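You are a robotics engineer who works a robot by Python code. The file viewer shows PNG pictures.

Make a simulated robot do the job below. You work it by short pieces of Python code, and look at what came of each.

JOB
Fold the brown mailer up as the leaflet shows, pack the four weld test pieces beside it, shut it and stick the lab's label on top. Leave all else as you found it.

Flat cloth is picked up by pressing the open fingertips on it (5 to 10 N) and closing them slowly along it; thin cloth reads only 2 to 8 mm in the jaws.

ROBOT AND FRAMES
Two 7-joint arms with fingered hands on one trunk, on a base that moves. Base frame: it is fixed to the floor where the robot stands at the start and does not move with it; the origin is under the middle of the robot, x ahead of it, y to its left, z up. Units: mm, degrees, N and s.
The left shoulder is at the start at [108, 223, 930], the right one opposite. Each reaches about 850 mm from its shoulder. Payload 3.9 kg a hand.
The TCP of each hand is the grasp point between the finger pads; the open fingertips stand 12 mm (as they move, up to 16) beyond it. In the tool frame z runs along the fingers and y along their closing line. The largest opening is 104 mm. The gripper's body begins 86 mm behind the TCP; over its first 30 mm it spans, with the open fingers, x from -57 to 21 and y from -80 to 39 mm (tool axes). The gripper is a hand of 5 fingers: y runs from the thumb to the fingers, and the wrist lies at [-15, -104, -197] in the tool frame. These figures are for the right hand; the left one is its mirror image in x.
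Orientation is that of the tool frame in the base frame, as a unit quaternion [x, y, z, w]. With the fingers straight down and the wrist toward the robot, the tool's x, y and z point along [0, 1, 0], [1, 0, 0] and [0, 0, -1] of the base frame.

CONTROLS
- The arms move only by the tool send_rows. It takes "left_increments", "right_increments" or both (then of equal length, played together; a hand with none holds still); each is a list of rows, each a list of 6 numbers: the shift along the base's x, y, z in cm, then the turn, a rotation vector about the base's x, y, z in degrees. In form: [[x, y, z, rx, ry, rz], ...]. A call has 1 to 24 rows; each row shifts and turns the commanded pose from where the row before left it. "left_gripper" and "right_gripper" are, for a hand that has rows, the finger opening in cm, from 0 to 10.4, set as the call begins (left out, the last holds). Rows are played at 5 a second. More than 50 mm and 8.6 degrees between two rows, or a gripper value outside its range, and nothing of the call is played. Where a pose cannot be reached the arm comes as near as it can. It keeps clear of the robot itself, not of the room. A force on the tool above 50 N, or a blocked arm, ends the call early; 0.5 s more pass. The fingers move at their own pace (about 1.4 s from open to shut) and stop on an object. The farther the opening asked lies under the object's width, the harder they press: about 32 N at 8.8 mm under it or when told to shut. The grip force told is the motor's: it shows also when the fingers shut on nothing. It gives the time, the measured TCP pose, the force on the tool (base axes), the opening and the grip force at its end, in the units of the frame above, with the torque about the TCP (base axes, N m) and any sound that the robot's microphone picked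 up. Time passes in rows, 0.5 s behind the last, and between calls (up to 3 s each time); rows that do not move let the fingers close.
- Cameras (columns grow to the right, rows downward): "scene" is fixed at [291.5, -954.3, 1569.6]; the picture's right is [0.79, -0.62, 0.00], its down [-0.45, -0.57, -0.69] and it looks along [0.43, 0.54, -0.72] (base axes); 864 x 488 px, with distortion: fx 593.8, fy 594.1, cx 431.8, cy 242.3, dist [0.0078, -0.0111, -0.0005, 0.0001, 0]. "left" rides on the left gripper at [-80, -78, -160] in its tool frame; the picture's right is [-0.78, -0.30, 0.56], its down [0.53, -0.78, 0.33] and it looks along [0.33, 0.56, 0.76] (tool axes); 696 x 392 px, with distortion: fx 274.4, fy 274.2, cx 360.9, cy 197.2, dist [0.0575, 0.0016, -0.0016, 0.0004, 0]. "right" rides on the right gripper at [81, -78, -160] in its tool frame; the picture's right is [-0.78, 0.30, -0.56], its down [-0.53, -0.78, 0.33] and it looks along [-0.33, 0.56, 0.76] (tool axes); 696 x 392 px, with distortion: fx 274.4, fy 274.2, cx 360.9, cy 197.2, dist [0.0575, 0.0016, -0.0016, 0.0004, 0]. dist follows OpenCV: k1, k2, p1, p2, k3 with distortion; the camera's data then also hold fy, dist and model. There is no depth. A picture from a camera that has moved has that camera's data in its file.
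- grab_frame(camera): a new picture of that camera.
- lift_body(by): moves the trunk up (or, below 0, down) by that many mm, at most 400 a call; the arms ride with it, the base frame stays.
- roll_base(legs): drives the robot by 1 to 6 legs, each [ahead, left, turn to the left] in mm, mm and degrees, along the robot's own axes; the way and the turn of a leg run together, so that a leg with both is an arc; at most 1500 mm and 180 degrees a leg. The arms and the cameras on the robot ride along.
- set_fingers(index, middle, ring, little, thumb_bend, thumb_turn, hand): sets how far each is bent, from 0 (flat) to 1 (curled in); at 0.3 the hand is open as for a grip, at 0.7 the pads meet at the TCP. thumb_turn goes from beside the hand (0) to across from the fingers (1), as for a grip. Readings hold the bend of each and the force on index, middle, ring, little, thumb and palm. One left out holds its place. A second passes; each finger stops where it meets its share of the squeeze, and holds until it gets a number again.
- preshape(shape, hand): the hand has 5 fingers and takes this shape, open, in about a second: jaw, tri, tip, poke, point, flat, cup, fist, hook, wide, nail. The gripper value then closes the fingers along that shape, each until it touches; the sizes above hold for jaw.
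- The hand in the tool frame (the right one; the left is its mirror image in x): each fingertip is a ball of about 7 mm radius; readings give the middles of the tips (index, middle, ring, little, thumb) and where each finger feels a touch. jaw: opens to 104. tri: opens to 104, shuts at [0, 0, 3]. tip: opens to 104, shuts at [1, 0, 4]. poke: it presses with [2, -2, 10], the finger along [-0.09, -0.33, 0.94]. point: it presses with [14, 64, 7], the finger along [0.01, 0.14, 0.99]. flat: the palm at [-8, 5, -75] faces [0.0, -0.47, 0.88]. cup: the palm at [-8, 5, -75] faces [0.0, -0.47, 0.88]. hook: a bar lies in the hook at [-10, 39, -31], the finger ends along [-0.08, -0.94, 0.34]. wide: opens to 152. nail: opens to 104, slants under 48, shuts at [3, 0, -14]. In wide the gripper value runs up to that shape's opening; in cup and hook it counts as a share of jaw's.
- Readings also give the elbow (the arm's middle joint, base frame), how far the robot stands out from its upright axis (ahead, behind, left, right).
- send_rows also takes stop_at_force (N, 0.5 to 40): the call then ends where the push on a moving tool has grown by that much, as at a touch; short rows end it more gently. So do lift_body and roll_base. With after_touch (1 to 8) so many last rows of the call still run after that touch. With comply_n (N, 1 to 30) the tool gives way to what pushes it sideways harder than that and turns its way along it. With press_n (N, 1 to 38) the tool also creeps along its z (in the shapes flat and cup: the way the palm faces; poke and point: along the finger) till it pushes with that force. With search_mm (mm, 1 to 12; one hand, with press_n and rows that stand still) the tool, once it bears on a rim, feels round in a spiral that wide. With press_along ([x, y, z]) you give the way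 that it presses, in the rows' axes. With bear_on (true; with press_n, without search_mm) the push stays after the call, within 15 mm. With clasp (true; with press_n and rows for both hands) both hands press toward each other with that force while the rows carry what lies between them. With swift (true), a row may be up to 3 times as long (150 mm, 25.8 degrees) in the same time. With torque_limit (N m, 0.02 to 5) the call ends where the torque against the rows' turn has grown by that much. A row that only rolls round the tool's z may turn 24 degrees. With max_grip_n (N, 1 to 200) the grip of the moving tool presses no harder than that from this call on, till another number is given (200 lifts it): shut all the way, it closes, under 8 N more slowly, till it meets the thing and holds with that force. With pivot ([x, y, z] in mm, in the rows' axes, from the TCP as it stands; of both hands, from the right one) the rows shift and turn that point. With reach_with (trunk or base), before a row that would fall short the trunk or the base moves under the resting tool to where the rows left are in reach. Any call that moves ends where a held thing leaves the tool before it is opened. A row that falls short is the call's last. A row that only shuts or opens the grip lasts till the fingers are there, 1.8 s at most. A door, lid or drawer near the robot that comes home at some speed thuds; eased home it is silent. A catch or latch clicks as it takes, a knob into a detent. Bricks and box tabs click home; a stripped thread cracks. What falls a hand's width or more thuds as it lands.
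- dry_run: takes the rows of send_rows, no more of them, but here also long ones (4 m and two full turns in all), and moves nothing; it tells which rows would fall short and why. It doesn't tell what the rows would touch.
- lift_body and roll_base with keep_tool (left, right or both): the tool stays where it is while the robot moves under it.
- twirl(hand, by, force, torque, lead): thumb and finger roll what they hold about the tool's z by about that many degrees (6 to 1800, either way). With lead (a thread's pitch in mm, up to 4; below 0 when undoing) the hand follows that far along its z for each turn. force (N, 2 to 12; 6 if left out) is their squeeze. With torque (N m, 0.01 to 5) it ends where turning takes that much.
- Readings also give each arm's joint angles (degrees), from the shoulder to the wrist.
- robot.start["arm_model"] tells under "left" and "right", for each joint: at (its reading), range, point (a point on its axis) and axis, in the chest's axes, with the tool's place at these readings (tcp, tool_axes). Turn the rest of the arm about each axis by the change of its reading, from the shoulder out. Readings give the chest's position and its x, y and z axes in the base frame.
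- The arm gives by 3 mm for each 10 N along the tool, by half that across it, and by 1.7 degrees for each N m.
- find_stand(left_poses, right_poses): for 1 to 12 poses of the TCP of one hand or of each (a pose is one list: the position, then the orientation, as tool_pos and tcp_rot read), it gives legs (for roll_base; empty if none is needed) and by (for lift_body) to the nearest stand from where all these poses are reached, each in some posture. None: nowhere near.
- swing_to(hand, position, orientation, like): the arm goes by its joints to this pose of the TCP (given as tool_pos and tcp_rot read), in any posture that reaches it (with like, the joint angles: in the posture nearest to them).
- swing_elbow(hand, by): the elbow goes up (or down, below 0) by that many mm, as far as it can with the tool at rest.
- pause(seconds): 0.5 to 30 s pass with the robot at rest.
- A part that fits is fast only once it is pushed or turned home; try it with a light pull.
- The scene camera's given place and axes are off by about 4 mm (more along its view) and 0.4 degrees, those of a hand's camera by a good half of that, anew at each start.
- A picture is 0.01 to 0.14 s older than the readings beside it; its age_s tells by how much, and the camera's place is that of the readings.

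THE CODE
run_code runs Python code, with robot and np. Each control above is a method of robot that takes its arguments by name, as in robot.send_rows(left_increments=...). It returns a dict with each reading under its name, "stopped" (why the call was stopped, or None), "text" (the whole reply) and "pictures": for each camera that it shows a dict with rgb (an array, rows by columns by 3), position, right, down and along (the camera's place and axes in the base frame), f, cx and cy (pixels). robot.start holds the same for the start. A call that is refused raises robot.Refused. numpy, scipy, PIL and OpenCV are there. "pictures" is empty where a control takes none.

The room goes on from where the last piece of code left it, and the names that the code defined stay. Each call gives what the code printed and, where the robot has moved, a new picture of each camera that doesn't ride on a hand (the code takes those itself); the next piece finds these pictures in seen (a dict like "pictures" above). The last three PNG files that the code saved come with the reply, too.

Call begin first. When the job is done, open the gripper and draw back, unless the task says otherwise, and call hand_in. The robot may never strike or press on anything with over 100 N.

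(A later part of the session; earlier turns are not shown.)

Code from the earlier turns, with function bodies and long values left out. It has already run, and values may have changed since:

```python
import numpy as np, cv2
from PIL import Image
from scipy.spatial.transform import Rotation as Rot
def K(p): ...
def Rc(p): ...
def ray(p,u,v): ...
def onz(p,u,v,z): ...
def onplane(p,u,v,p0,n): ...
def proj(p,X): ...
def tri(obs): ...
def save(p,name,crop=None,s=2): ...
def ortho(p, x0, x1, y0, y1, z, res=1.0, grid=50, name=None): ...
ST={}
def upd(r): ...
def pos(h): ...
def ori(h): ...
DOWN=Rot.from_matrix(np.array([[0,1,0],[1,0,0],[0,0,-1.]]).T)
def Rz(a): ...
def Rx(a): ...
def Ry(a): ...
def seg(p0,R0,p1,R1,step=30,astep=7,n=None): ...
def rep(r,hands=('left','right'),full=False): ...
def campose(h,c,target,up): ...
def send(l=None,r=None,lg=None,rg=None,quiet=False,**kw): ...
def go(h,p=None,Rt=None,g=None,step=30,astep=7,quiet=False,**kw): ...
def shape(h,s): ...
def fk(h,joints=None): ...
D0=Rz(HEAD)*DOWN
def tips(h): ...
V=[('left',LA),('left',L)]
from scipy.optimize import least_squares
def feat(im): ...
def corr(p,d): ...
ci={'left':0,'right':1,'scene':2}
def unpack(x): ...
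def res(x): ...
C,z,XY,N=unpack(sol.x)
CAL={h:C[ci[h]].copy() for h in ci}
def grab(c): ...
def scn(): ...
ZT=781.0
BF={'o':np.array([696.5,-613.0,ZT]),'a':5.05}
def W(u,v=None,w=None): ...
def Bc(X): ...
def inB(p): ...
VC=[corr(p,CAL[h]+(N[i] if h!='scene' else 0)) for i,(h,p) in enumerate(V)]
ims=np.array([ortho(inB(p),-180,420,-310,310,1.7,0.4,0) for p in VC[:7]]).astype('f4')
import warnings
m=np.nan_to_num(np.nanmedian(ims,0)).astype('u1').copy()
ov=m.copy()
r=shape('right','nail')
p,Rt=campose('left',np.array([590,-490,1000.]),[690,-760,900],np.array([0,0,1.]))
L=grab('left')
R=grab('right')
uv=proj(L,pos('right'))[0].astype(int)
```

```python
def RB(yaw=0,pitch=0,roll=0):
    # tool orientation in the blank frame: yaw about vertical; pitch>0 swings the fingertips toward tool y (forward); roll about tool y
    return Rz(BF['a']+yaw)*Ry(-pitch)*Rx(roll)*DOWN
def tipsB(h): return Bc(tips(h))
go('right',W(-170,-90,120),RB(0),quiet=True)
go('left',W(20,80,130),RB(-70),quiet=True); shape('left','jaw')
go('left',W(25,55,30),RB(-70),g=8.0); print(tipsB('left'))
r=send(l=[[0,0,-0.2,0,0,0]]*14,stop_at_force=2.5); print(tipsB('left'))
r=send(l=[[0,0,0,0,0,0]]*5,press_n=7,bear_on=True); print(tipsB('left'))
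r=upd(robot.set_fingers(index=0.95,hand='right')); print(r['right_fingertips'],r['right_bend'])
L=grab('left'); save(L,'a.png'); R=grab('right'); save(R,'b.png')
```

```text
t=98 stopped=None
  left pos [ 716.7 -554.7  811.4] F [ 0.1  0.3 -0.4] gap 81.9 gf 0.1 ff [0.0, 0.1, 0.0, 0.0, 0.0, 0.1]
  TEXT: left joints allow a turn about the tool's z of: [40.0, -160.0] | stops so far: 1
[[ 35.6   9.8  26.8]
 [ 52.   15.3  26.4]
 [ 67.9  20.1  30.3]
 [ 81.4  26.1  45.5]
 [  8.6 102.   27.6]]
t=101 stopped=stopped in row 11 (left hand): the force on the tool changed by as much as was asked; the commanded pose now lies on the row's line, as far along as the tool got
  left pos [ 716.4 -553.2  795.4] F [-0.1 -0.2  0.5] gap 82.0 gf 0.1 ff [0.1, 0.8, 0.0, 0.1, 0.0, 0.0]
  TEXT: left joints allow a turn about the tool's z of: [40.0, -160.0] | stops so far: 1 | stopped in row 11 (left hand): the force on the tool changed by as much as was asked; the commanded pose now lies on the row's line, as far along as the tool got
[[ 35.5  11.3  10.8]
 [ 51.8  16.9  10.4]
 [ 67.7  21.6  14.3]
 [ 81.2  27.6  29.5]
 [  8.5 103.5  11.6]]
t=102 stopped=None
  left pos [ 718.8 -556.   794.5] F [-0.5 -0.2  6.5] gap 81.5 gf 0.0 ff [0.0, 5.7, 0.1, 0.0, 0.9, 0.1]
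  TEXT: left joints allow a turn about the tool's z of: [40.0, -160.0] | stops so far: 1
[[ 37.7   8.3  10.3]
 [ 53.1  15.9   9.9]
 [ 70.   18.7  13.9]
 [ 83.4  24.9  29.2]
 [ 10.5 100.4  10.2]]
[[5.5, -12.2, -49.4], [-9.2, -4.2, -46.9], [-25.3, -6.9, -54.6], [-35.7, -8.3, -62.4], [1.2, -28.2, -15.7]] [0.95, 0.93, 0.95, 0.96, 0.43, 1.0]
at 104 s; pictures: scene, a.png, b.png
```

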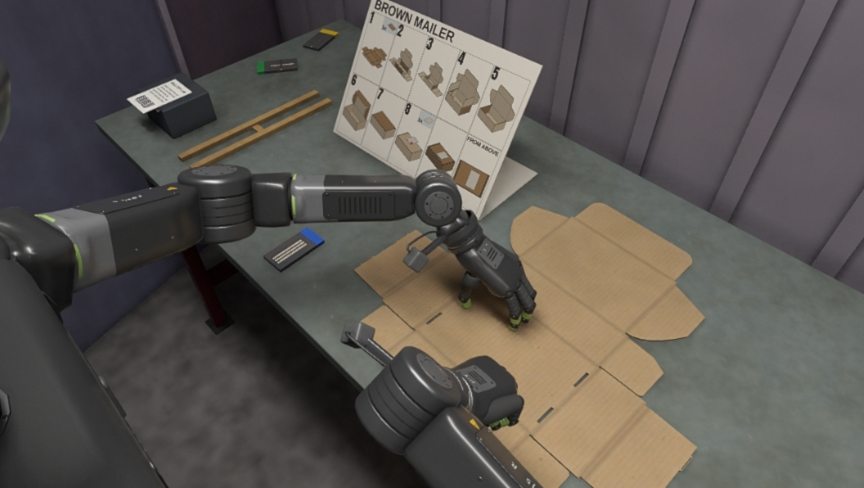

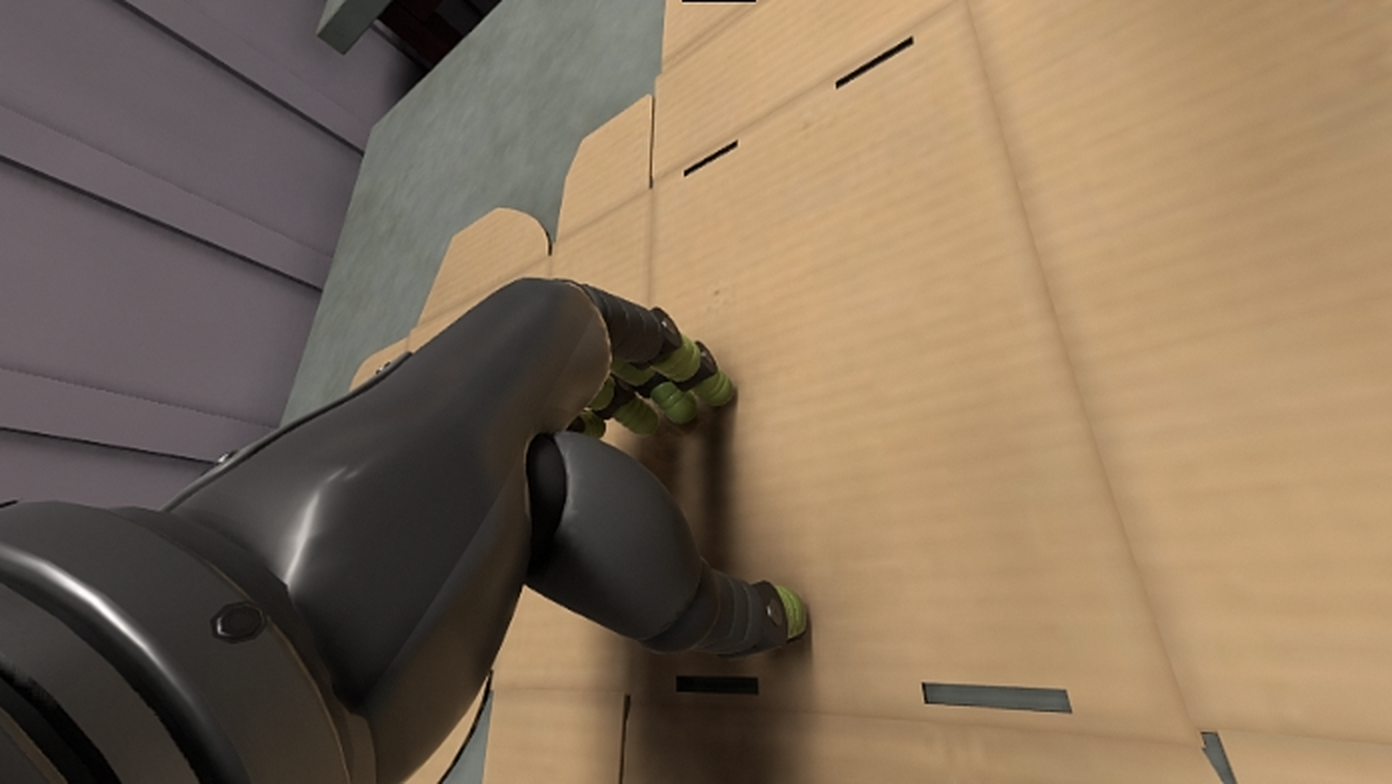

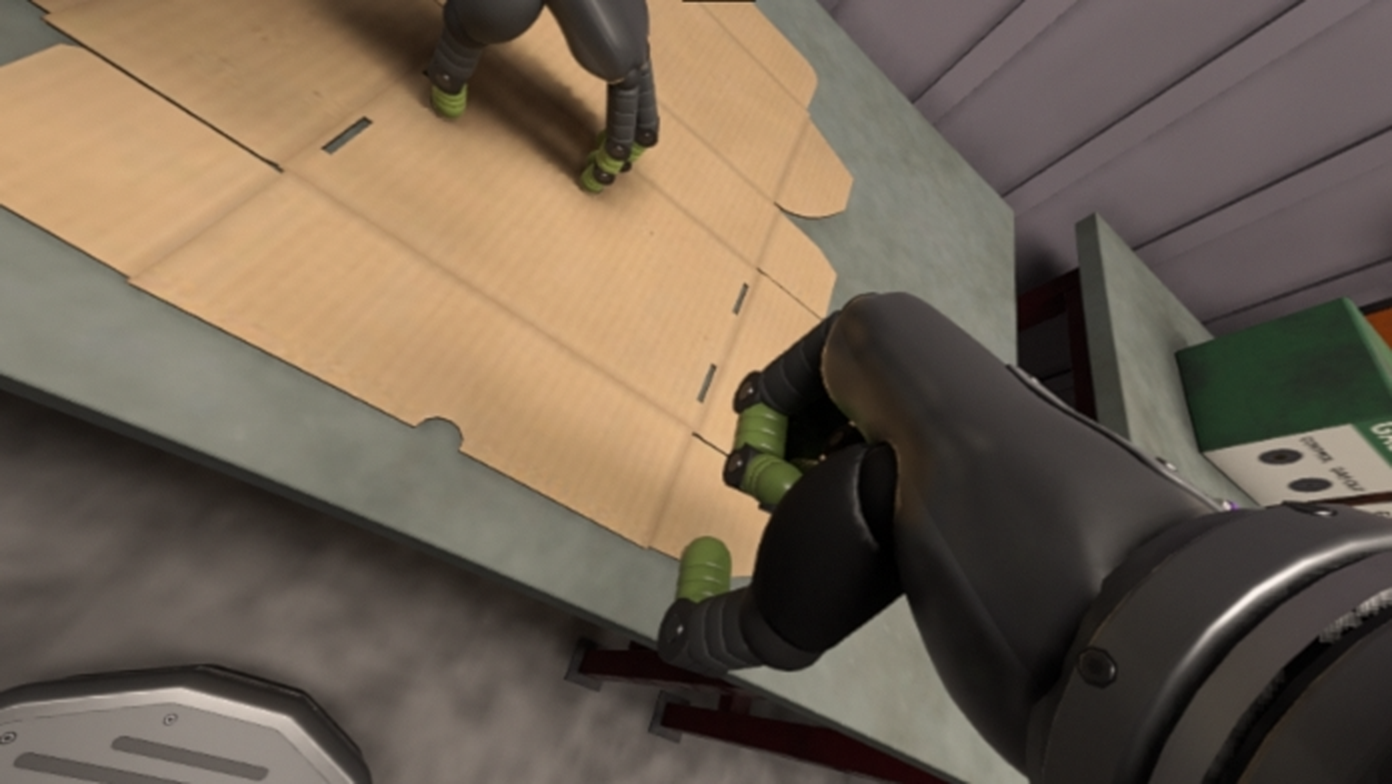

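```python
def goT(h,pB,Rt,off,**kw):
    # bring the tool-frame point off to blank-frame point pB
    return go(h,W(pB)-Rt.apply(off),Rt,**kw)
def dB(du,dv=0,dw=0,n=1):
    d=Rz(BF['a']).apply([du,dv,dw])/10/n; return [[*d,0,0,0]]*n
Z=[[0,0,0,0,0,0]]
th=np.array(ST['right_fingertips'][4])
goT('right',[-175,-50,25],RB(0),th); print(tipsB('right')[4])
r=send(r=dB(0,0,-24,16),stop_at_force=2.5); print(tipsB('right')[4])
r=send(r=Z*4,press_n=2.5); print(tipsB('right')[4])
for i in range(4):
    r=send(r=dB(4,0,0,3)+Z*2,press_n=2.5); print(tipsB('right')[4])
    if r['right_force'][0]<-4: break
R=grab('right'); save(R,'a.png',(230,150,450,370),5)
```

```text
t=106 stopped=None
  right pos [ 554.1 -675.   786.9] F [0.4 0.4 0.4] gap 23.3 gf 0.1 ff [0.0, 0.1, 0.1, 0.0, 0.0, 0.0]
  TEXT: right joints allow a turn about the tool's z of: [80.0, -250.0] | stops so far: 1
[-175.5  -48.    21.6]
t=109 stopped=stopped in row 13 (right hand): the force on the tool changed by as much as was asked; the commanded pose now lies on the row's line, as far along as the tool got
  right pos [ 555.2 -674.4  771.8] F [-0.1 -0.5  0.5] gap 23.2 gf 0.5 ff [0.1, 0.1, 0.0, 0.0, 0.5, 0.0]
  TEXT: right joints allow a turn about the tool's z of: [90.0, -250.0] | stops so far: 1 | stopped in row 13 (right hand): the force on the tool changed by as much as was asked; the commanded pose now lies on the row's line, as far along as the tool got
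[-174.3  -47.5    6.6]
t=110 stopped=None
  right pos [ 555.2 -674.2  771.6] F [ 0.9 -0.2  3. ] gap 22.8 gf 1.4 ff [0.1, 0.0, 0.0, 0.0, 2.5, 0.1]
  TEXT: right joints allow a turn about the tool's z of: [90.0, -250.0] | stops so far: 1
[-174.3  -47.3    6.4]
t=111 stopped=None
  right pos [ 557.3 -674.6  773.2] F [0.8 0.6 0.1] gap 22.9 gf 0.1 ff [0.0, 0.0, 0.1, 0.1, 0.4, 0.1]
  TEXT: right joints allow a turn about the tool's z of: [90.0, -240.0] | stops so far: 1
[-172.2  -47.9    8. ]
t=112 stopped=None
  right pos [ 562.9 -674.   773.4] F [-0.2 -0.2  3.1] gap 22.9 gf 1.4 ff [0.0, 0.0, 0.1, 0.1, 2.5, 0.0]
  TEXT: right joints allow a turn about the tool's z of: [40.0, -240.0] | stops so far: 1
[-166.6  -47.8    8.2]
t=114 stopped=None
  right pos [ 564.7 -673.2  772. ] F [-3.5 -0.2  3.4] gap 24.0 gf 2.7 ff [0.0, 0.0, 0.1, 0.1, 5.3, 0.0]
  TEXT: right joints allow a turn about the tool's z of: [40.0, -240.0] | stops so far: 1
[-165.4  -47.2    5.5]
t=115 stopped=None
  right pos [ 570.  -674.5  773.6] F [-4.3 -1.4  1.2] gap 23.9 gf 2.0 ff [0.1, 0.0, 0.1, 0.0, 5.1, 0.1]
  TEXT: right joints allow a turn about the tool's z of: [40.0, -240.0] | stops so far: 1
[-160.3  -49.2    6.9]
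at 115 s; pictures: scene, a.png
```

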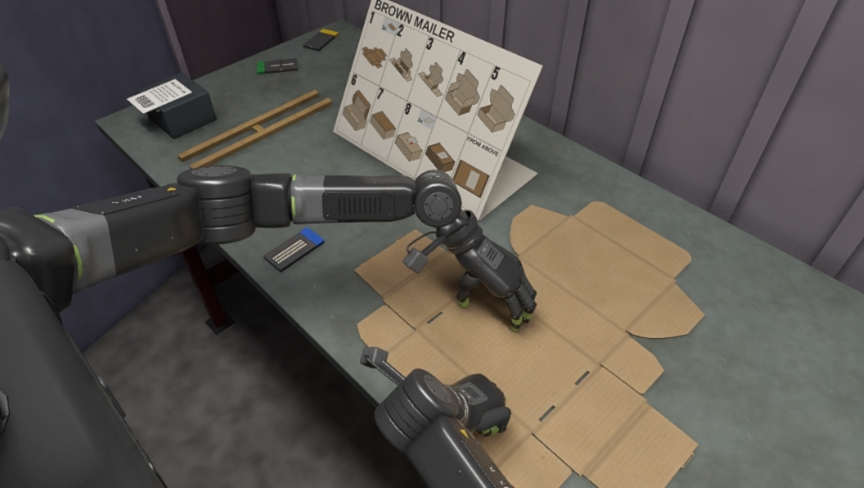

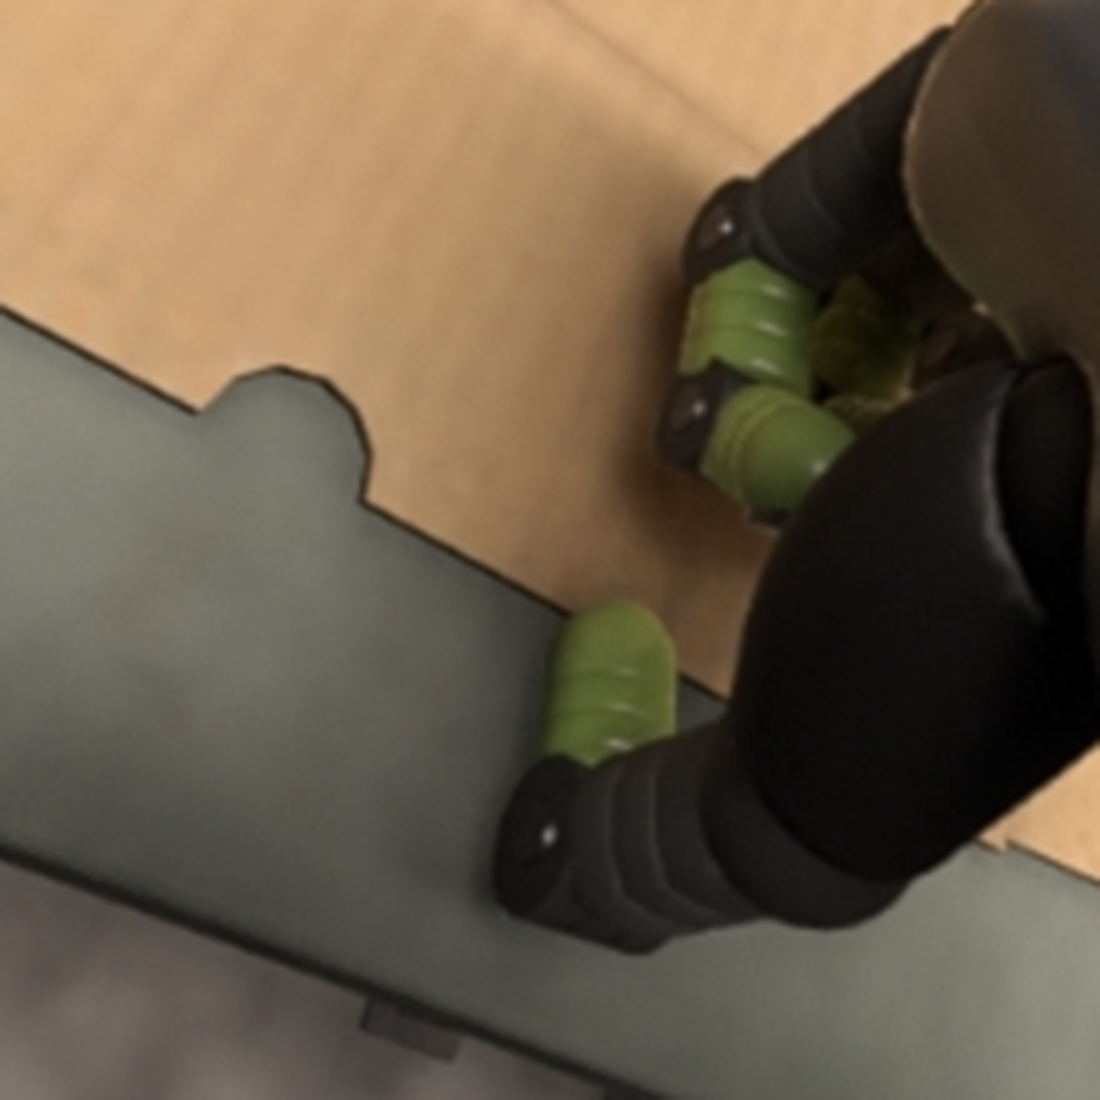

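```python
r=send(r=dB(0.5,0,6,4)+dB(1.2,0,8,4)+Z*2); print(tipsB('right')[4])
R=grab('right'); save(R,'a.png',(230,150,450,370),5); L=grab('left'); save(L,'b.png')
```

```text
t=117 stopped=None
  right pos [ 572.8 -673.7  786.4] F [0.5 1.3 0.1] gap 23.2 gf 0.0 ff [0.0, 0.0, 0.0, 0.1, 0.0, 0.0]
  TEXT: right joints allow a turn about the tool's z of: [90.0, -240.0] | stops so far: 1
[-156.9  -48.3   20.5]
at 117 s; pictures: scene, a.png, b.png
```

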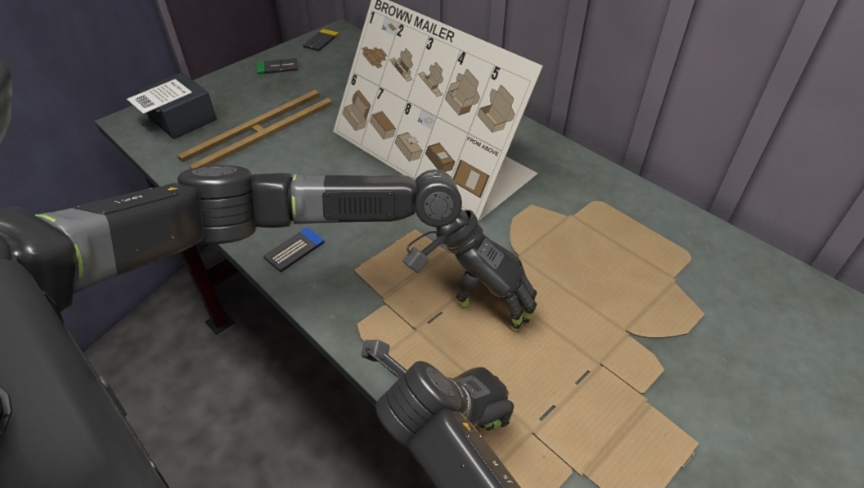

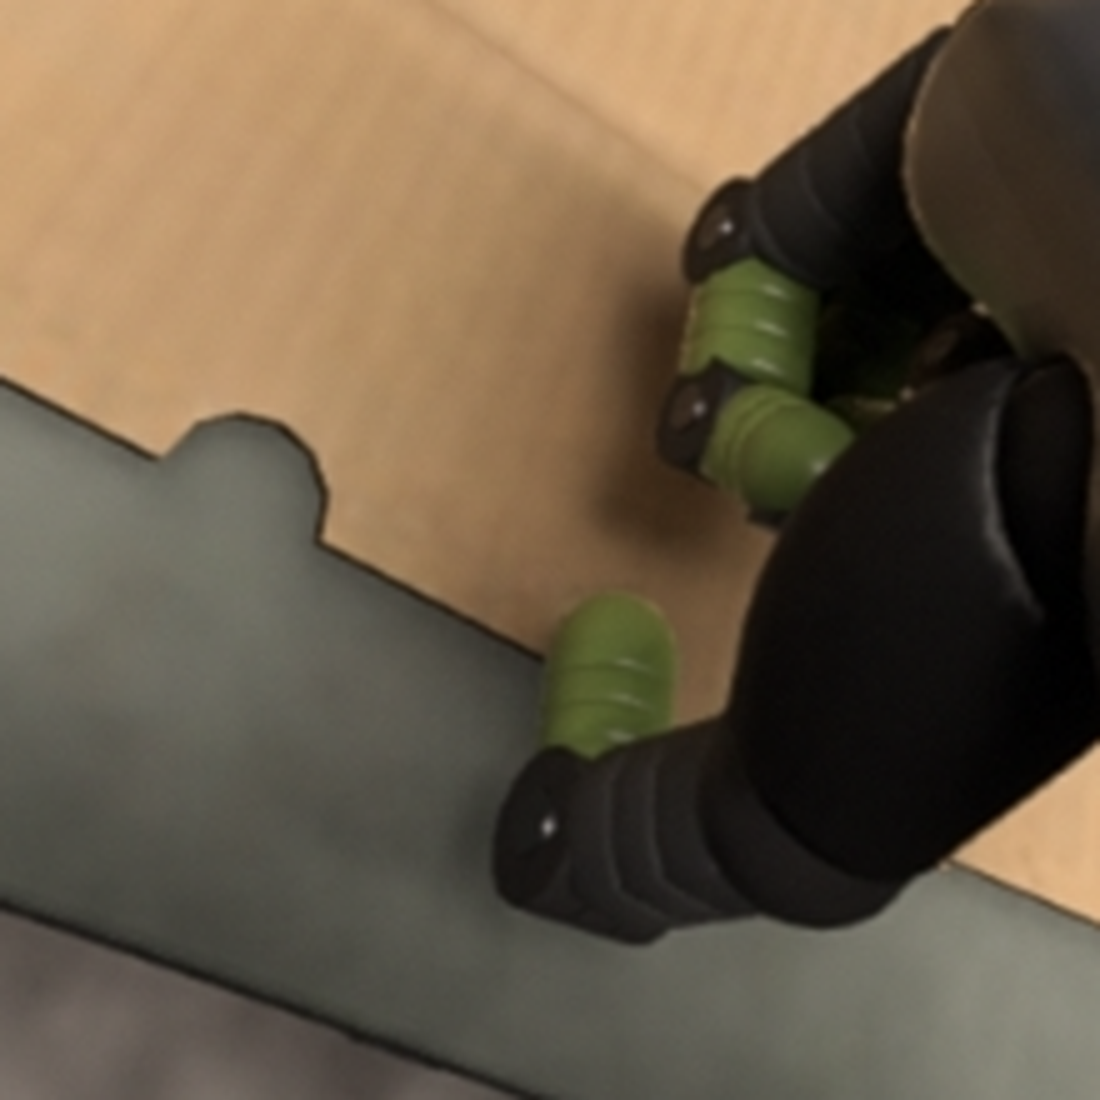

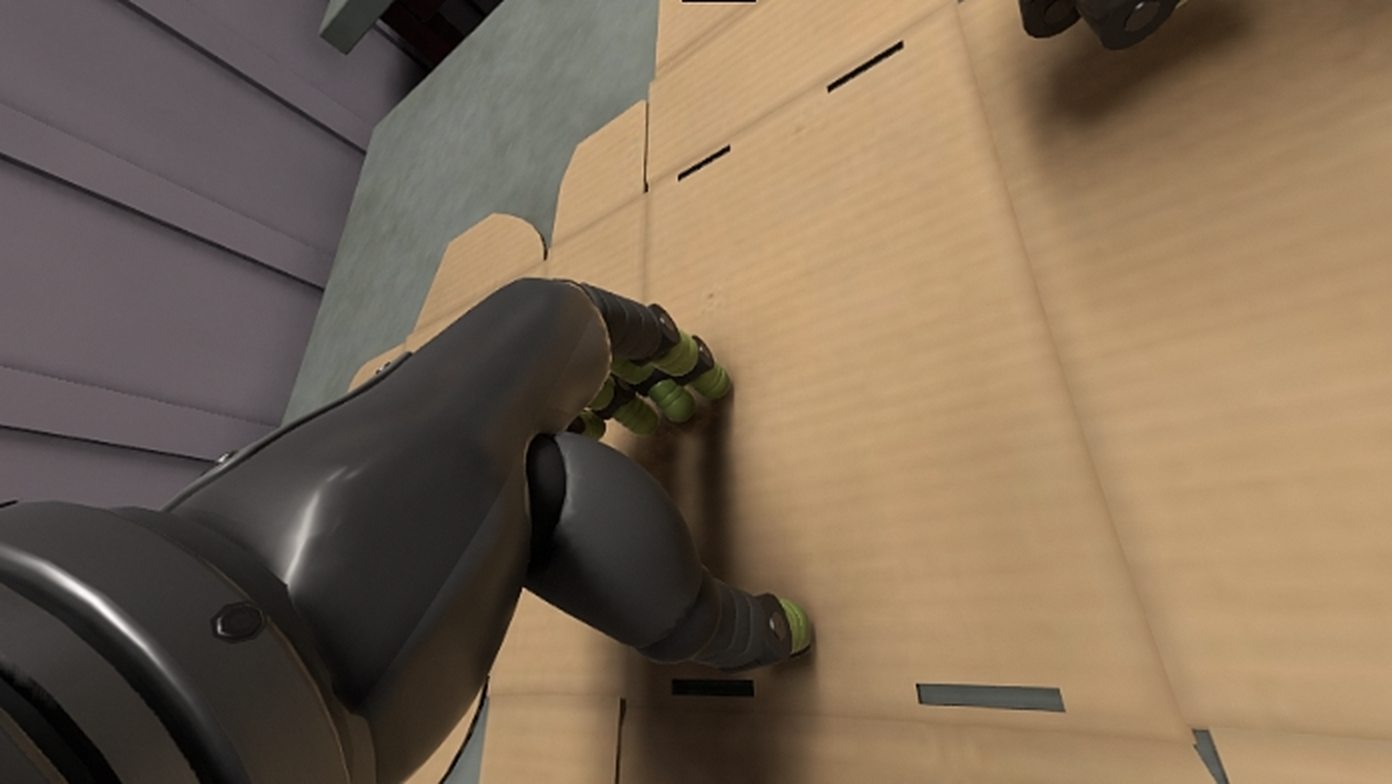

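```python
def mir(P): return [(u,-v) for u,v in P]
earB=[(82,120.5),(82,191),(85,194.5),(141,194.5),(154,169),(158,120.5)]
earF=[(-u,v) for u,v in earB]
wing=[(162,112.5),(164,123),(171,138),(183,153),(201,168),(227,183.5),(282,183.5),(307,112.5)]
PAN={'floor':(None,None,[(-79,-123),(-79,123),(79,123),(79,-123)]),
 'F':('floor',((-79,0),(0,1)),[(-79,-120.5),(-159.5,-120.5),(-159.5,-11),(-152,-7),(-149,0),(-152,7),(-159.5,11),(-159.5,120.5),(-79,120.5)]),
 'B':('floor',((79,0),(0,-1)),[(79,-120.5),(160,-120.5),(160,120.5),(79,120.5)]),
 'lid':('B',((160,0),(0,-1)),[(160,-112.5),(314,-112.5),(314,112.5),(160,112.5)]),
 'flap':('lid',((314,0),(0,-1)),[(314,-107),(370,-107),(383,-102),(388,-89),(388,89),(383,102),(370,107),(314,107)])}
for s,sg,f in(('L',1,lambda P:P),('R',-1,mir)):
    ax=(sg,0)
    PAN['eF'+s]=('F',((0,sg*120.5),ax),f(earF)); PAN['eB'+s]=('B',((0,sg*120.5),ax),f(earB))
    PAN['w'+s]=('lid',((0,sg*112.5),ax),f(wing))
    PAN['o'+s]=('floor',((0,sg*123),ax),f([(-80,123),(-80,204),(80,204),(80,123)]))
    PAN['b'+s]=('o'+s,((0,sg*204),ax),f([(-76,204),(-76,211),(76,211),(76,204)]))
    PAN['i'+s]=('b'+s,((0,sg*211),ax),f([(-76,211),(-73,290),(73,290),(76,211)]))
ANG={k:0. for k in PAN}
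HZ=1.5
def ptf(k,A):
    par,h,_=PAN[k]
    if par is None: return Rot.identity(),np.zeros(3)
    Rp,tp=ptf(par,A); p=np.array([*h[0],HZ]); r=Rot.from_rotvec(np.array([*h[1],0.])*np.radians(A[k]))
    return Rp*r, Rp.apply(p-r.apply(p))+tp
def ppt(k,u,v,n=0,A=None,**kw):
    A=dict(ANG if A is None else A,**kw); r,t=ptf(k,A); return r.apply([u,v,HZ+n])+t
def poly(k,A):
    r,t=ptf(k,A); return r.apply([[u,v,HZ] for u,v in PAN[k][2]])+t
SLOTS=[[(a*25.5,b*114),(a*58,b*114),(a*58,b*119),(a*25.5,b*119)] for a in(1,-1) for b in(1,-1)]
def overlay(p,name,crop=None,s=2,only=None,pts=None,**kw):
    A=dict(ANG,**kw); im=Image.fromarray(p['rgb']); crop=crop or (0,0,im.width,im.height)
    im=im.crop(crop); im=np.array(im.resize((int(im.width*s),int(im.height*s)),Image.LANCZOS))
    ov=im.copy()
    Ps=[(poly(k,A),(0,255,255) if k[0] not in 'ew' else (255,0,255)) for k in PAN if only is None or k in only]+[(np.array([[u,v,HZ] for u,v in S_]),(255,255,0)) for S_ in SLOTS]
    for Q,col in Ps:
        for a,b in zip(Q,np.roll(Q,-1,0)):
            X=W(np.linspace(a,b,12)); c=(X-p['position'])@Rc(p).T; ok=(c[:,2]>10)&(np.hypot(c[:,0],c[:,1])<2*c[:,2])
            if ok.sum()<2: continue
            uv=((proj(p,X[ok])+.5-crop[:2])*s-.5); cv2.polylines(ov,[np.round(uv*4).astype('i4')],False,col,1,cv2.LINE_AA,2)
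    im=cv2.addWeighted(im,.4,ov,.6,0)
    if pts is not None:
        for uv in (proj(p,W(np.array(pts,float)))+.5-crop[:2])*s-.5: cv2.circle(im,tuple(int(x) for x in uv),4,(255,0,0),-1)
    if name: Image.fromarray(im).save(name)
    return im
overlay(R,'a.png'); overlay(L,'b.png'); overlay(scn(),'c.png',(330,180,730,488),3.5)
```

```text
at 117 s; pictures: a.png, b.png, c.png
```

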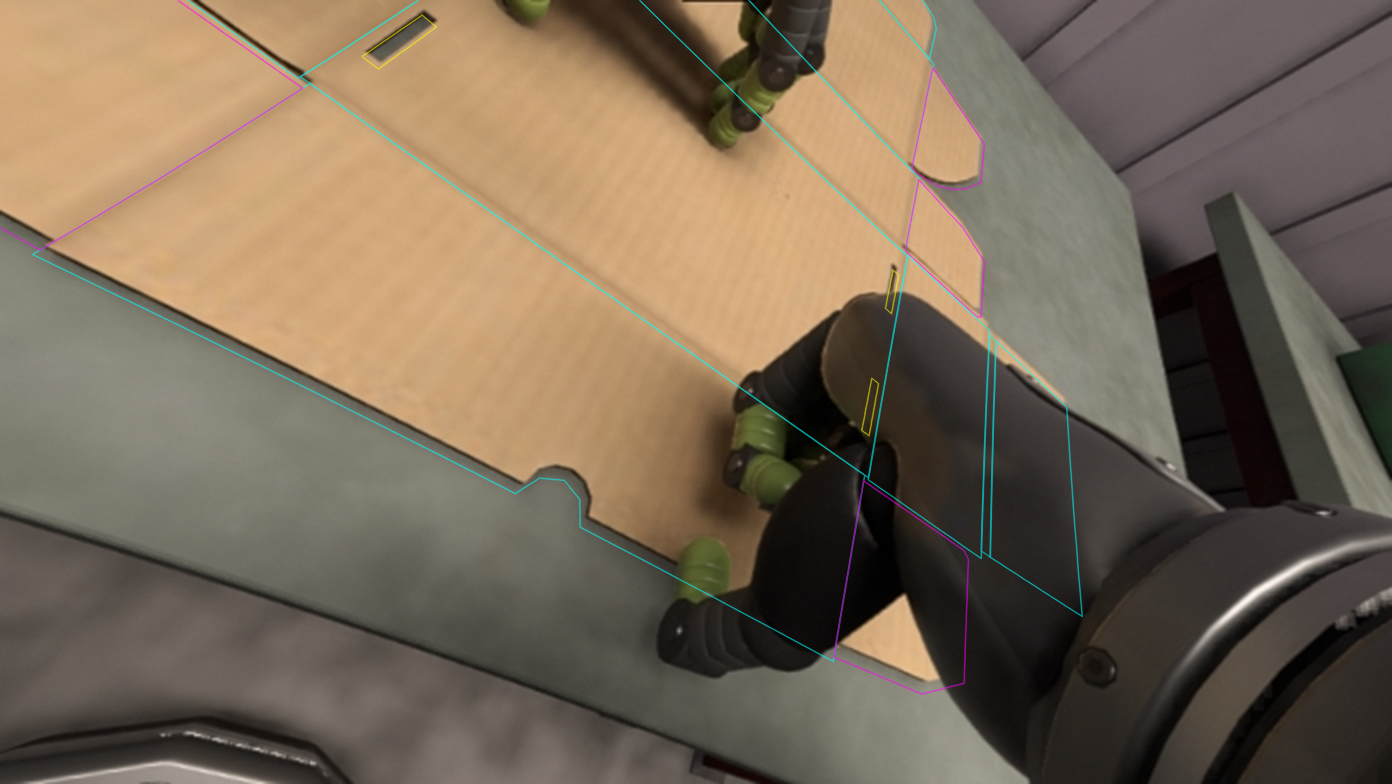

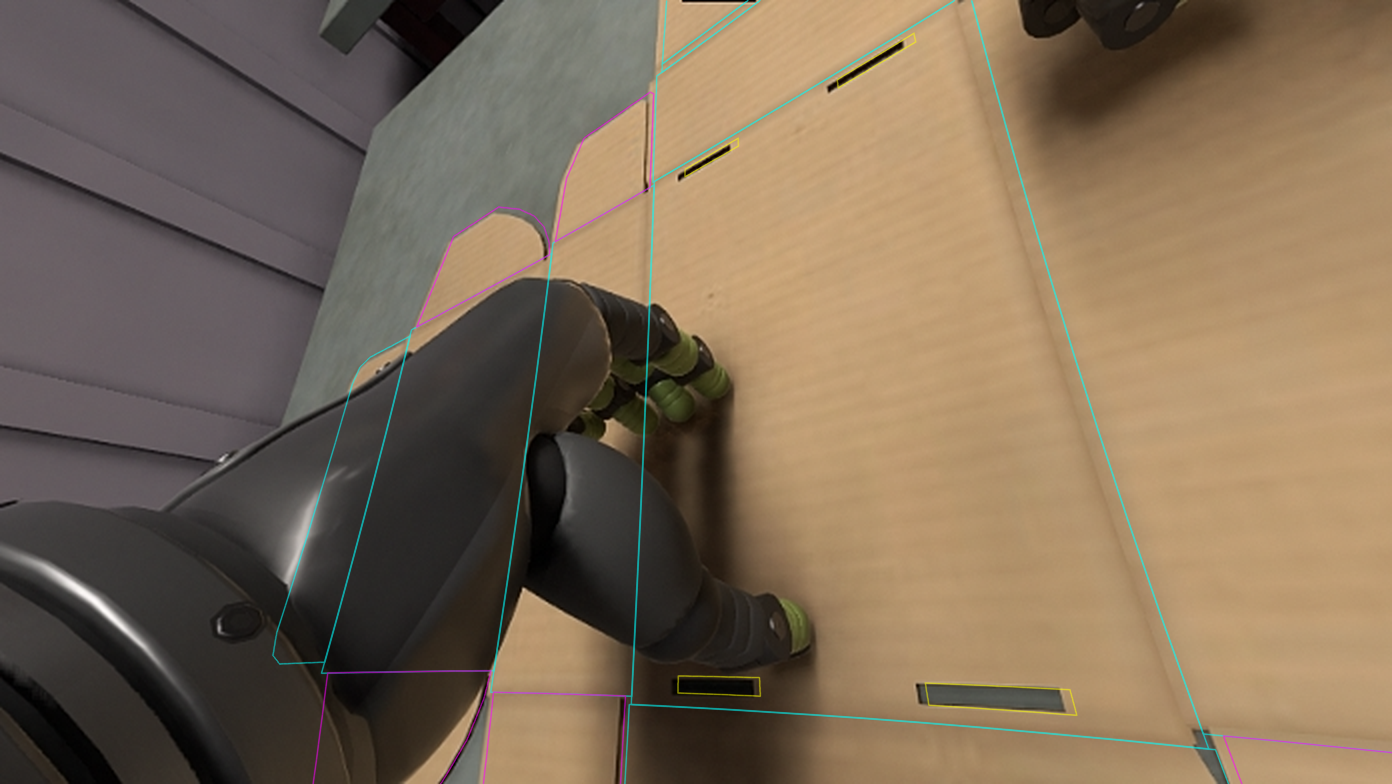

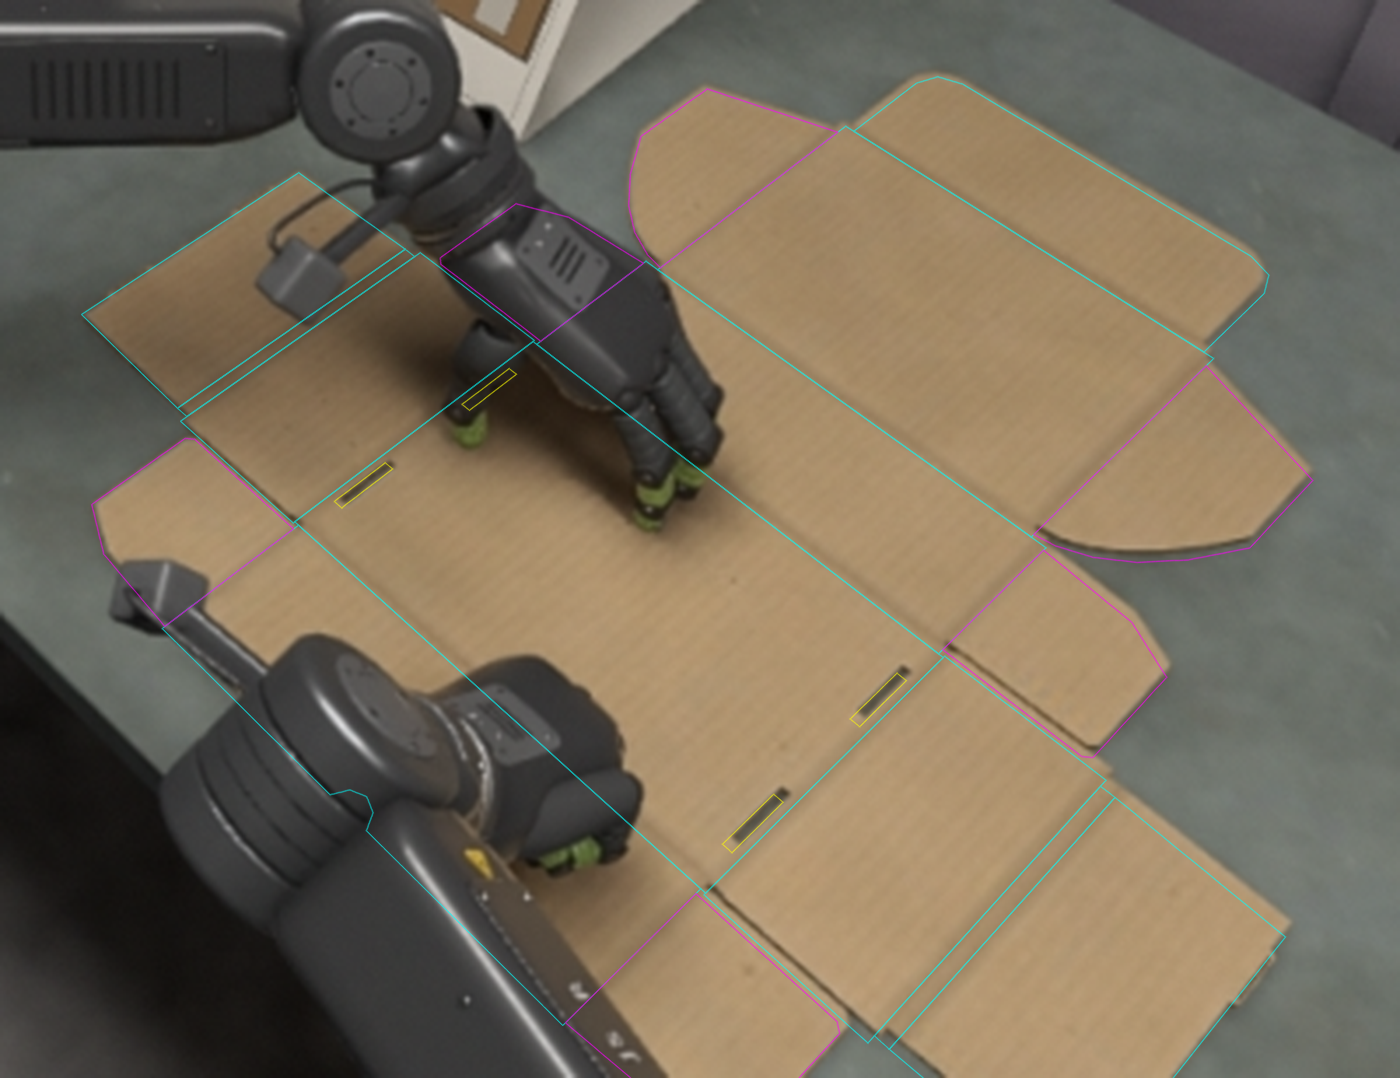

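```python
BF['o']=W(4,0,0); BF['a']+=0.6
r=send(l=Z*6,press_n=18,bear_on=True)
goT('right',[-172,-50,16],RB(0),th,quiet=True)
r=send(r=dB(0,0,-14,10),stop_at_force=2.5,quiet=True); print(tipsB('right')[4])
r=send(r=Z*4,press_n=5); print(tipsB('right')[4])
for i in range(8):
    r=send(r=dB(2.5,0,0,2)+Z*3,press_n=5,quiet=True); print(tipsB('right')[4],r['right_force'],r['right_finger forces'][4],ST['right_fingertips'][4],r['left_force'])
    if r['right_force'][0]<-9: break
R=grab('right'); overlay(R,'a.png',(230,150,450,370),5)
```

```text
t=118 stopped=None
  left pos [ 719.9 -556.   793.6] F [-0.2  1.2 18.8] gap 79.0 gf 0.4 ff [5.6, 3.9, 0.0, 0.1, 9.9, 0.1]
  TEXT: left joints allow a turn about the tool's z of: [30.0, -160.0] | stops so far: 1
[-169.3  -49.5    8.1]
t=123 stopped=None
  right pos [ 565.2 -677.1  773.6] F [-1.4  0.5  5.1] gap 23.1 gf 2.4 ff [0.1, 0.0, 0.1, 0.1, 5.4, 0.0]
  TEXT: right joints allow a turn about the tool's z of: [40.0, -240.0] | stops so far: 1
[-169.2  -49.8    8. ]
[-168.8  -50.8    6. ] [-1.3, 0.2, 5.0] 5.5 [1.2, -28.4, -15.1] [0.8, 0.6, 18.4]
[-166.9  -49.6    7.2] [-1.9, -0.4, 5.3] 6.5 [1.2, -28.4, -15.1] [0.9, 1.7, 19.4]
[-164.1  -50.3    7. ] [-4.0, -1.2, 6.4] 9.1 [0.7, -28.0, -14.5] [1.5, 0.2, 18.6]
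[-166.7  -50.1    5.4] [-6.6, -1.0, 5.1] 10.8 [1.1, -30.3, -14.1] [2.2, -0.2, 17.6]
[-164.   -49.7    6.6] [-8.6, -0.7, 5.8] 16.0 [1.1, -30.3, -14.1] [3.4, 0.6, 17.5]
[-161.1  -50.6    5.8] [-8.5, -1.3, 5.2] 20.1 [1.1, -30.3, -14.1] [2.9, 0.3, 16.9]
[-158.1  -51.5    6.6] [-7.6, -3.5, 5.5] 21.0 [0.4, -30.5, -14.0] [3.0, 0.9, 16.7]
[-156.8  -51.2    6.8] [-9.5, -4.3, 5.2] 22.5 [0.4, -30.5, -14.0] [2.8, 1.0, 16.3]
at 133 s; pictures: scene, a.png
```

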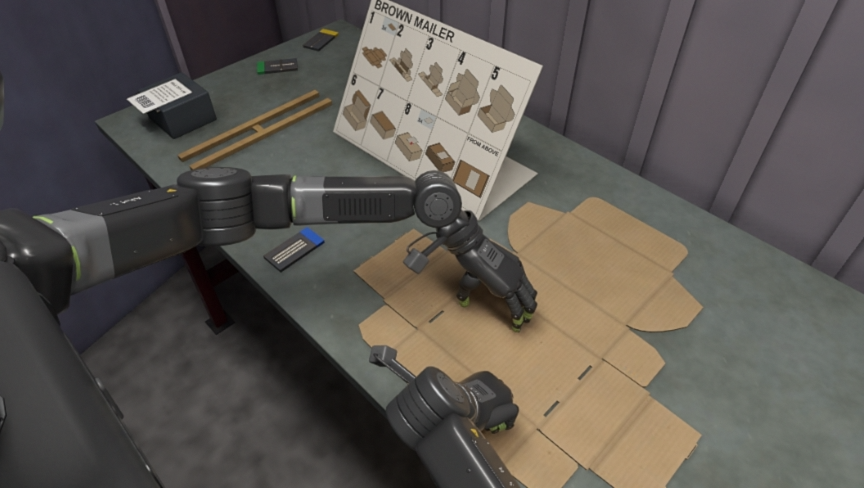

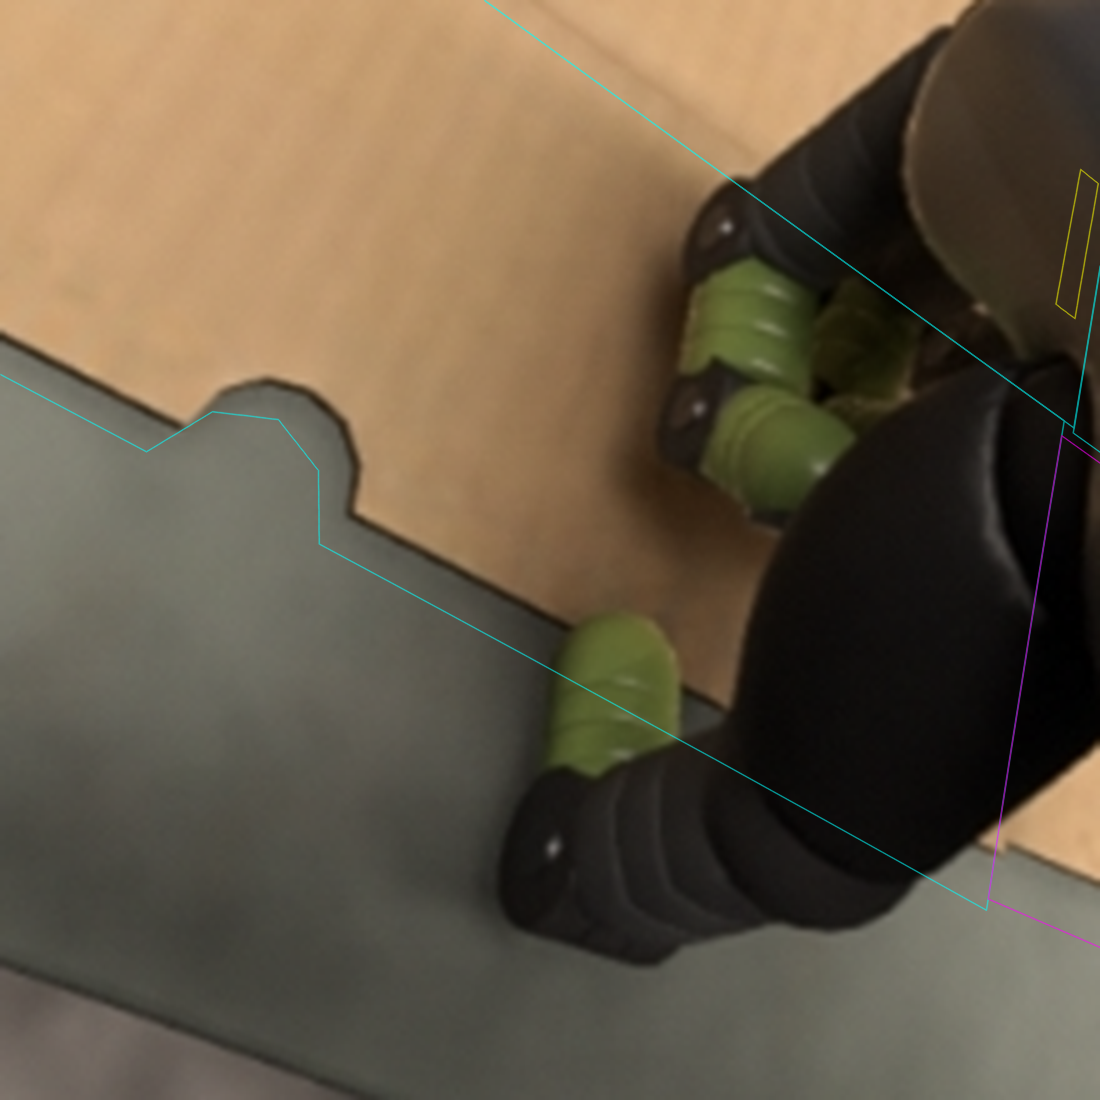

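```python
ims=[]
for du,dw in[(0.3,3),(0.5,3),(0.8,4),(1.5,5)]:
    r=send(r=dB(du,0,dw,2)+Z*2,quiet=True); print(tipsB('right')[4],r['right_force'],r['right_finger forces'][4],ST['right_fingertips'][4],r['left_force'])
    R=grab('right'); ims.append(overlay(R,None,(230,180,420,340),3.5))
Image.fromarray(np.vstack([np.hstack(ims[:2]),np.hstack(ims[2:])])).save('a.png')
```

```text
[-157.7  -53.8    8. ] [-7.1, -1.9, 0.8] 16.3 [0.1, -31.3, -15.1] [3.6, 1.3, 18.1]
[-156.9  -53.1   10.4] [-7.3, -2.8, 0.1] 15.7 [0.1, -31.3, -15.1] [2.2, 1.3, 17.7]
[-155.4  -52.7   12.8] [-6.4, -3.0, -1.0] 12.8 [0.0, -31.0, -13.6] [1.9, 1.0, 17.8]
[-153.8  -52.    18.8] [-6.3, -3.1, -1.4] 12.3 [0.0, -31.0, -13.6] [3.1, 1.8, 17.8]
at 136 s; pictures: scene, a.png
```

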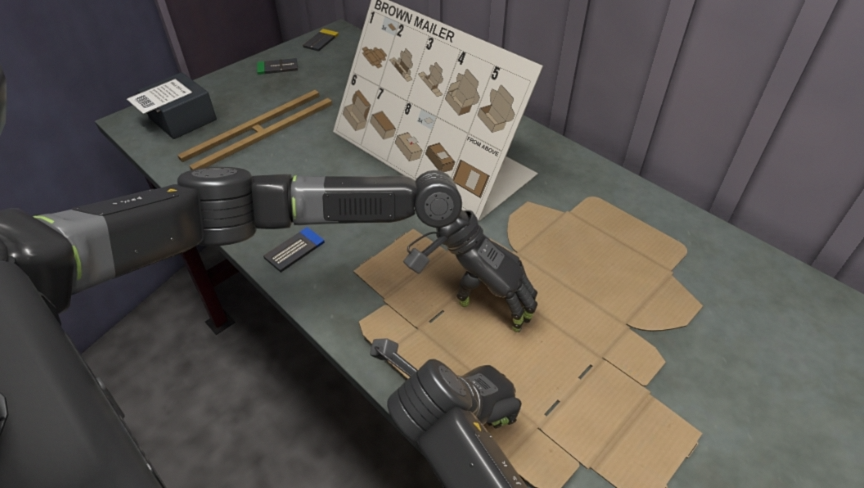

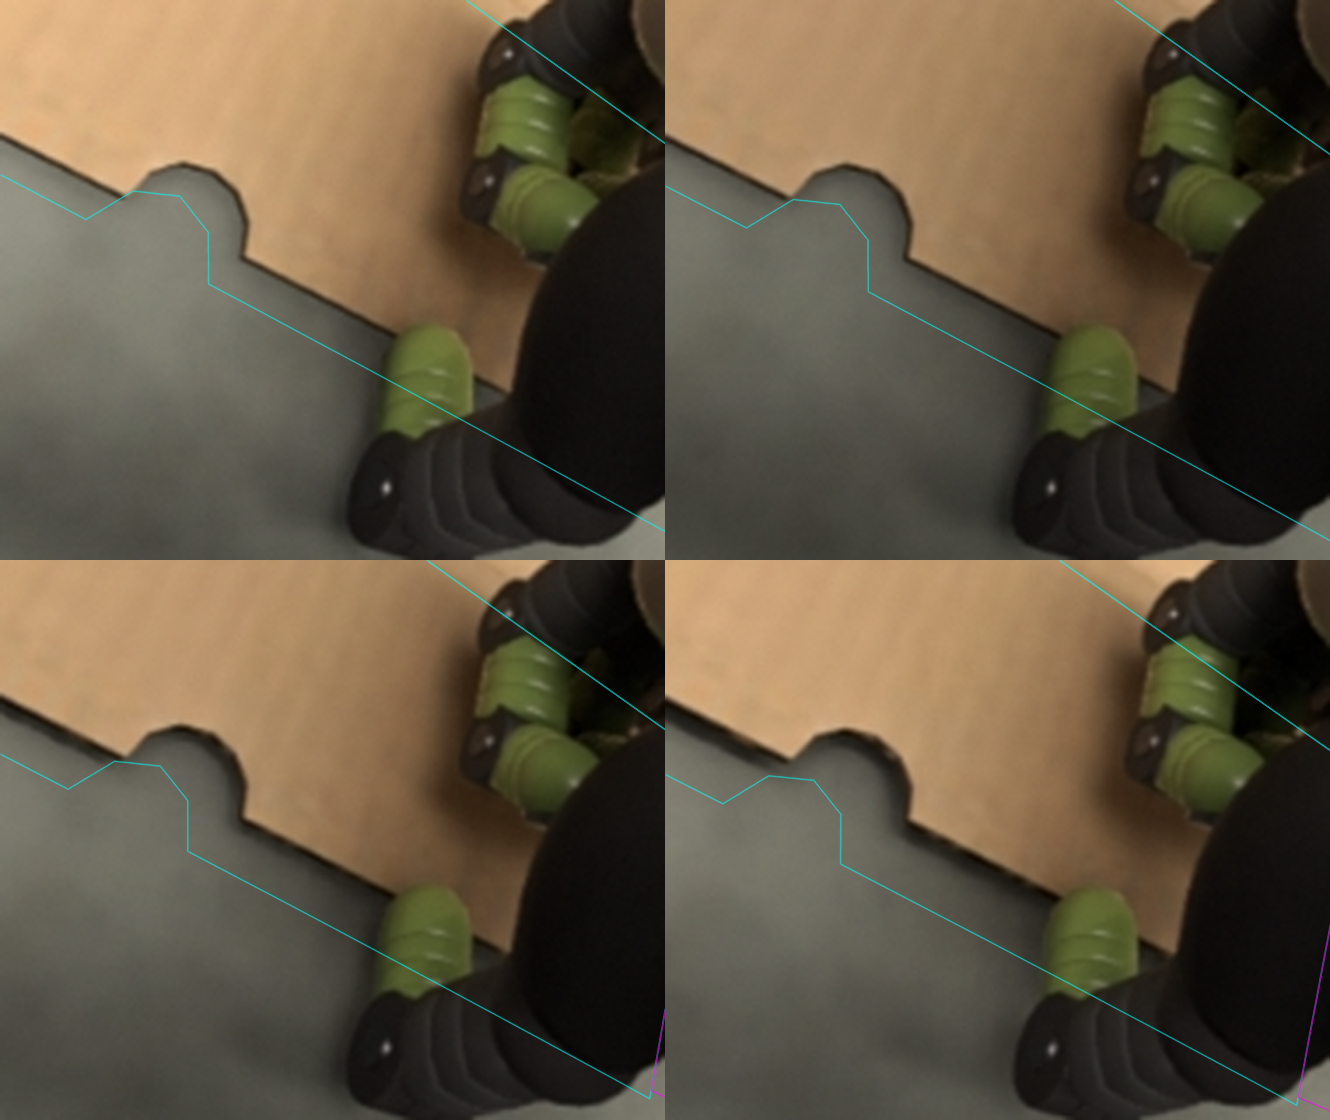

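```python
SLC=np.array([(a*41.7,b*116.5) for a in(1,-1) for b in(1,-1)])
def findslots(p,rng=20):
    out=[]; q=inB(p)
    T=np.ones((int(48/.5),int(16/.5)),'f4'); T[15:81,11:21]=0; T=cv2.GaussianBlur(T,(0,0),1.5)
    for c in SLC:
        I=ortho(q,c[0]-24-rng,c[0]+24+rng,c[1]-8-rng,c[1]+8+rng,1.3,0.5,0).astype('f4')[...,0]
        mm=cv2.matchTemplate(I,T,cv2.TM_CCOEFF_NORMED); _,sc,_,loc=cv2.minMaxLoc(mm)
        if sc>0.78: out.append((c,c+[rng-loc[1]*.5,rng-loc[0]*.5],sc))
    return out
def fitpose(ps,rng=20,apply=True):
    o=sum([findslots(p,rng) for p in ps],[])
    A=np.array([x[0] for x in o]);Bq=np.array([x[1] for x in o])
    if len(o)<2 or np.ptp(A,axis=0).max()<10: print('too few slots',o); return
    f=lambda x:((Rz(x[2]).apply(np.c_[A,np.zeros(len(A))])[:,:2]+x[:2])-Bq).ravel()
    s=least_squares(f,[0,0,0],loss='soft_l1'); print('fit n=%d'%len(o),'shift',s.x,'res',np.abs(f(s.x)).max().round(1))
    if apply: BF['o']=W(s.x[0],s.x[1],0); BF['a']+=s.x[2]
    print(BF)
L=grab('left'); fitpose([L,scn()]); fitpose([L,scn()],6)
print(tipsB('right')[4])
def arc(h,hinge,axis,deg,turn=None,step=4,off=None,dr=0):
    # rows that carry tool point off about a line (blank frame) by deg; the tool itself turns by turn
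    turn=deg if turn is None else turn; n=int(np.ceil(max(abs(deg),abs(turn))/step)); ax=Rz(BF['a']).apply(np.array(axis,float)); H=W(hinge)
    off=np.zeros(3) if off is None else np.array(off,float)
    R0=ori(h); q0=pos(h)+R0.apply(off)-H; rad=q0-ax*(q0@ax); rad/=np.linalg.norm(rad); rows=[]; last=pos(h)
    for i in range(1,n+1):
        r1=Rot.from_rotvec(ax*np.radians(deg*i/n)); r2=Rot.from_rotvec(ax*np.radians(turn*i/n))
        p=H+r1.apply(q0+rad*dr*i/n)-(r2*R0).apply(off); rows.append([*((p-last)/10),*(ax*turn/n)]); last=p
    return rows
groove=np.array(ST['right_fingertips'][4])+[0,5,6]
for i in range(3):
    r=send(r=arc('right',(-79,0,1),(0,1,0),10,7,step=2.5,off=groove)+Z*2,quiet=True); print(tipsB('right')[4],r['right_force'],r['right_finger forces'][4],r['left_force'])
R=grab('right'); overlay(R,'a.png',F=39); L=grab('left'); overlay(L,'b.png',F=39)
```

```text
fit n=7 shift [7.6 1.2 1.8] res 2.4
{'o': array([ 708. , -610.7,  781. ]), 'a': np.float64(7.451295549072331)}
fit n=7 shift [0.  0.1 0. ] res 2.5
{'o': array([ 708. , -610.7,  781. ]), 'a': np.float64(7.494611350262696)}
[-163.   -48.    18.8]
[-161.1  -47.6   30.3] [-4.5, -2.6, -1.8] 11.0 [2.6, 1.2, 18.4]
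[-153.4  -49.1   46.3] [-5.5, -1.4, -1.6] 9.7 [3.3, 1.1, 18.1]
[-142.7  -49.3   57.6] [-4.3, -2.2, -0.8] 8.2 [1.7, 1.2, 18.5]
at 140 s; pictures: scene, a.png, b.png
```

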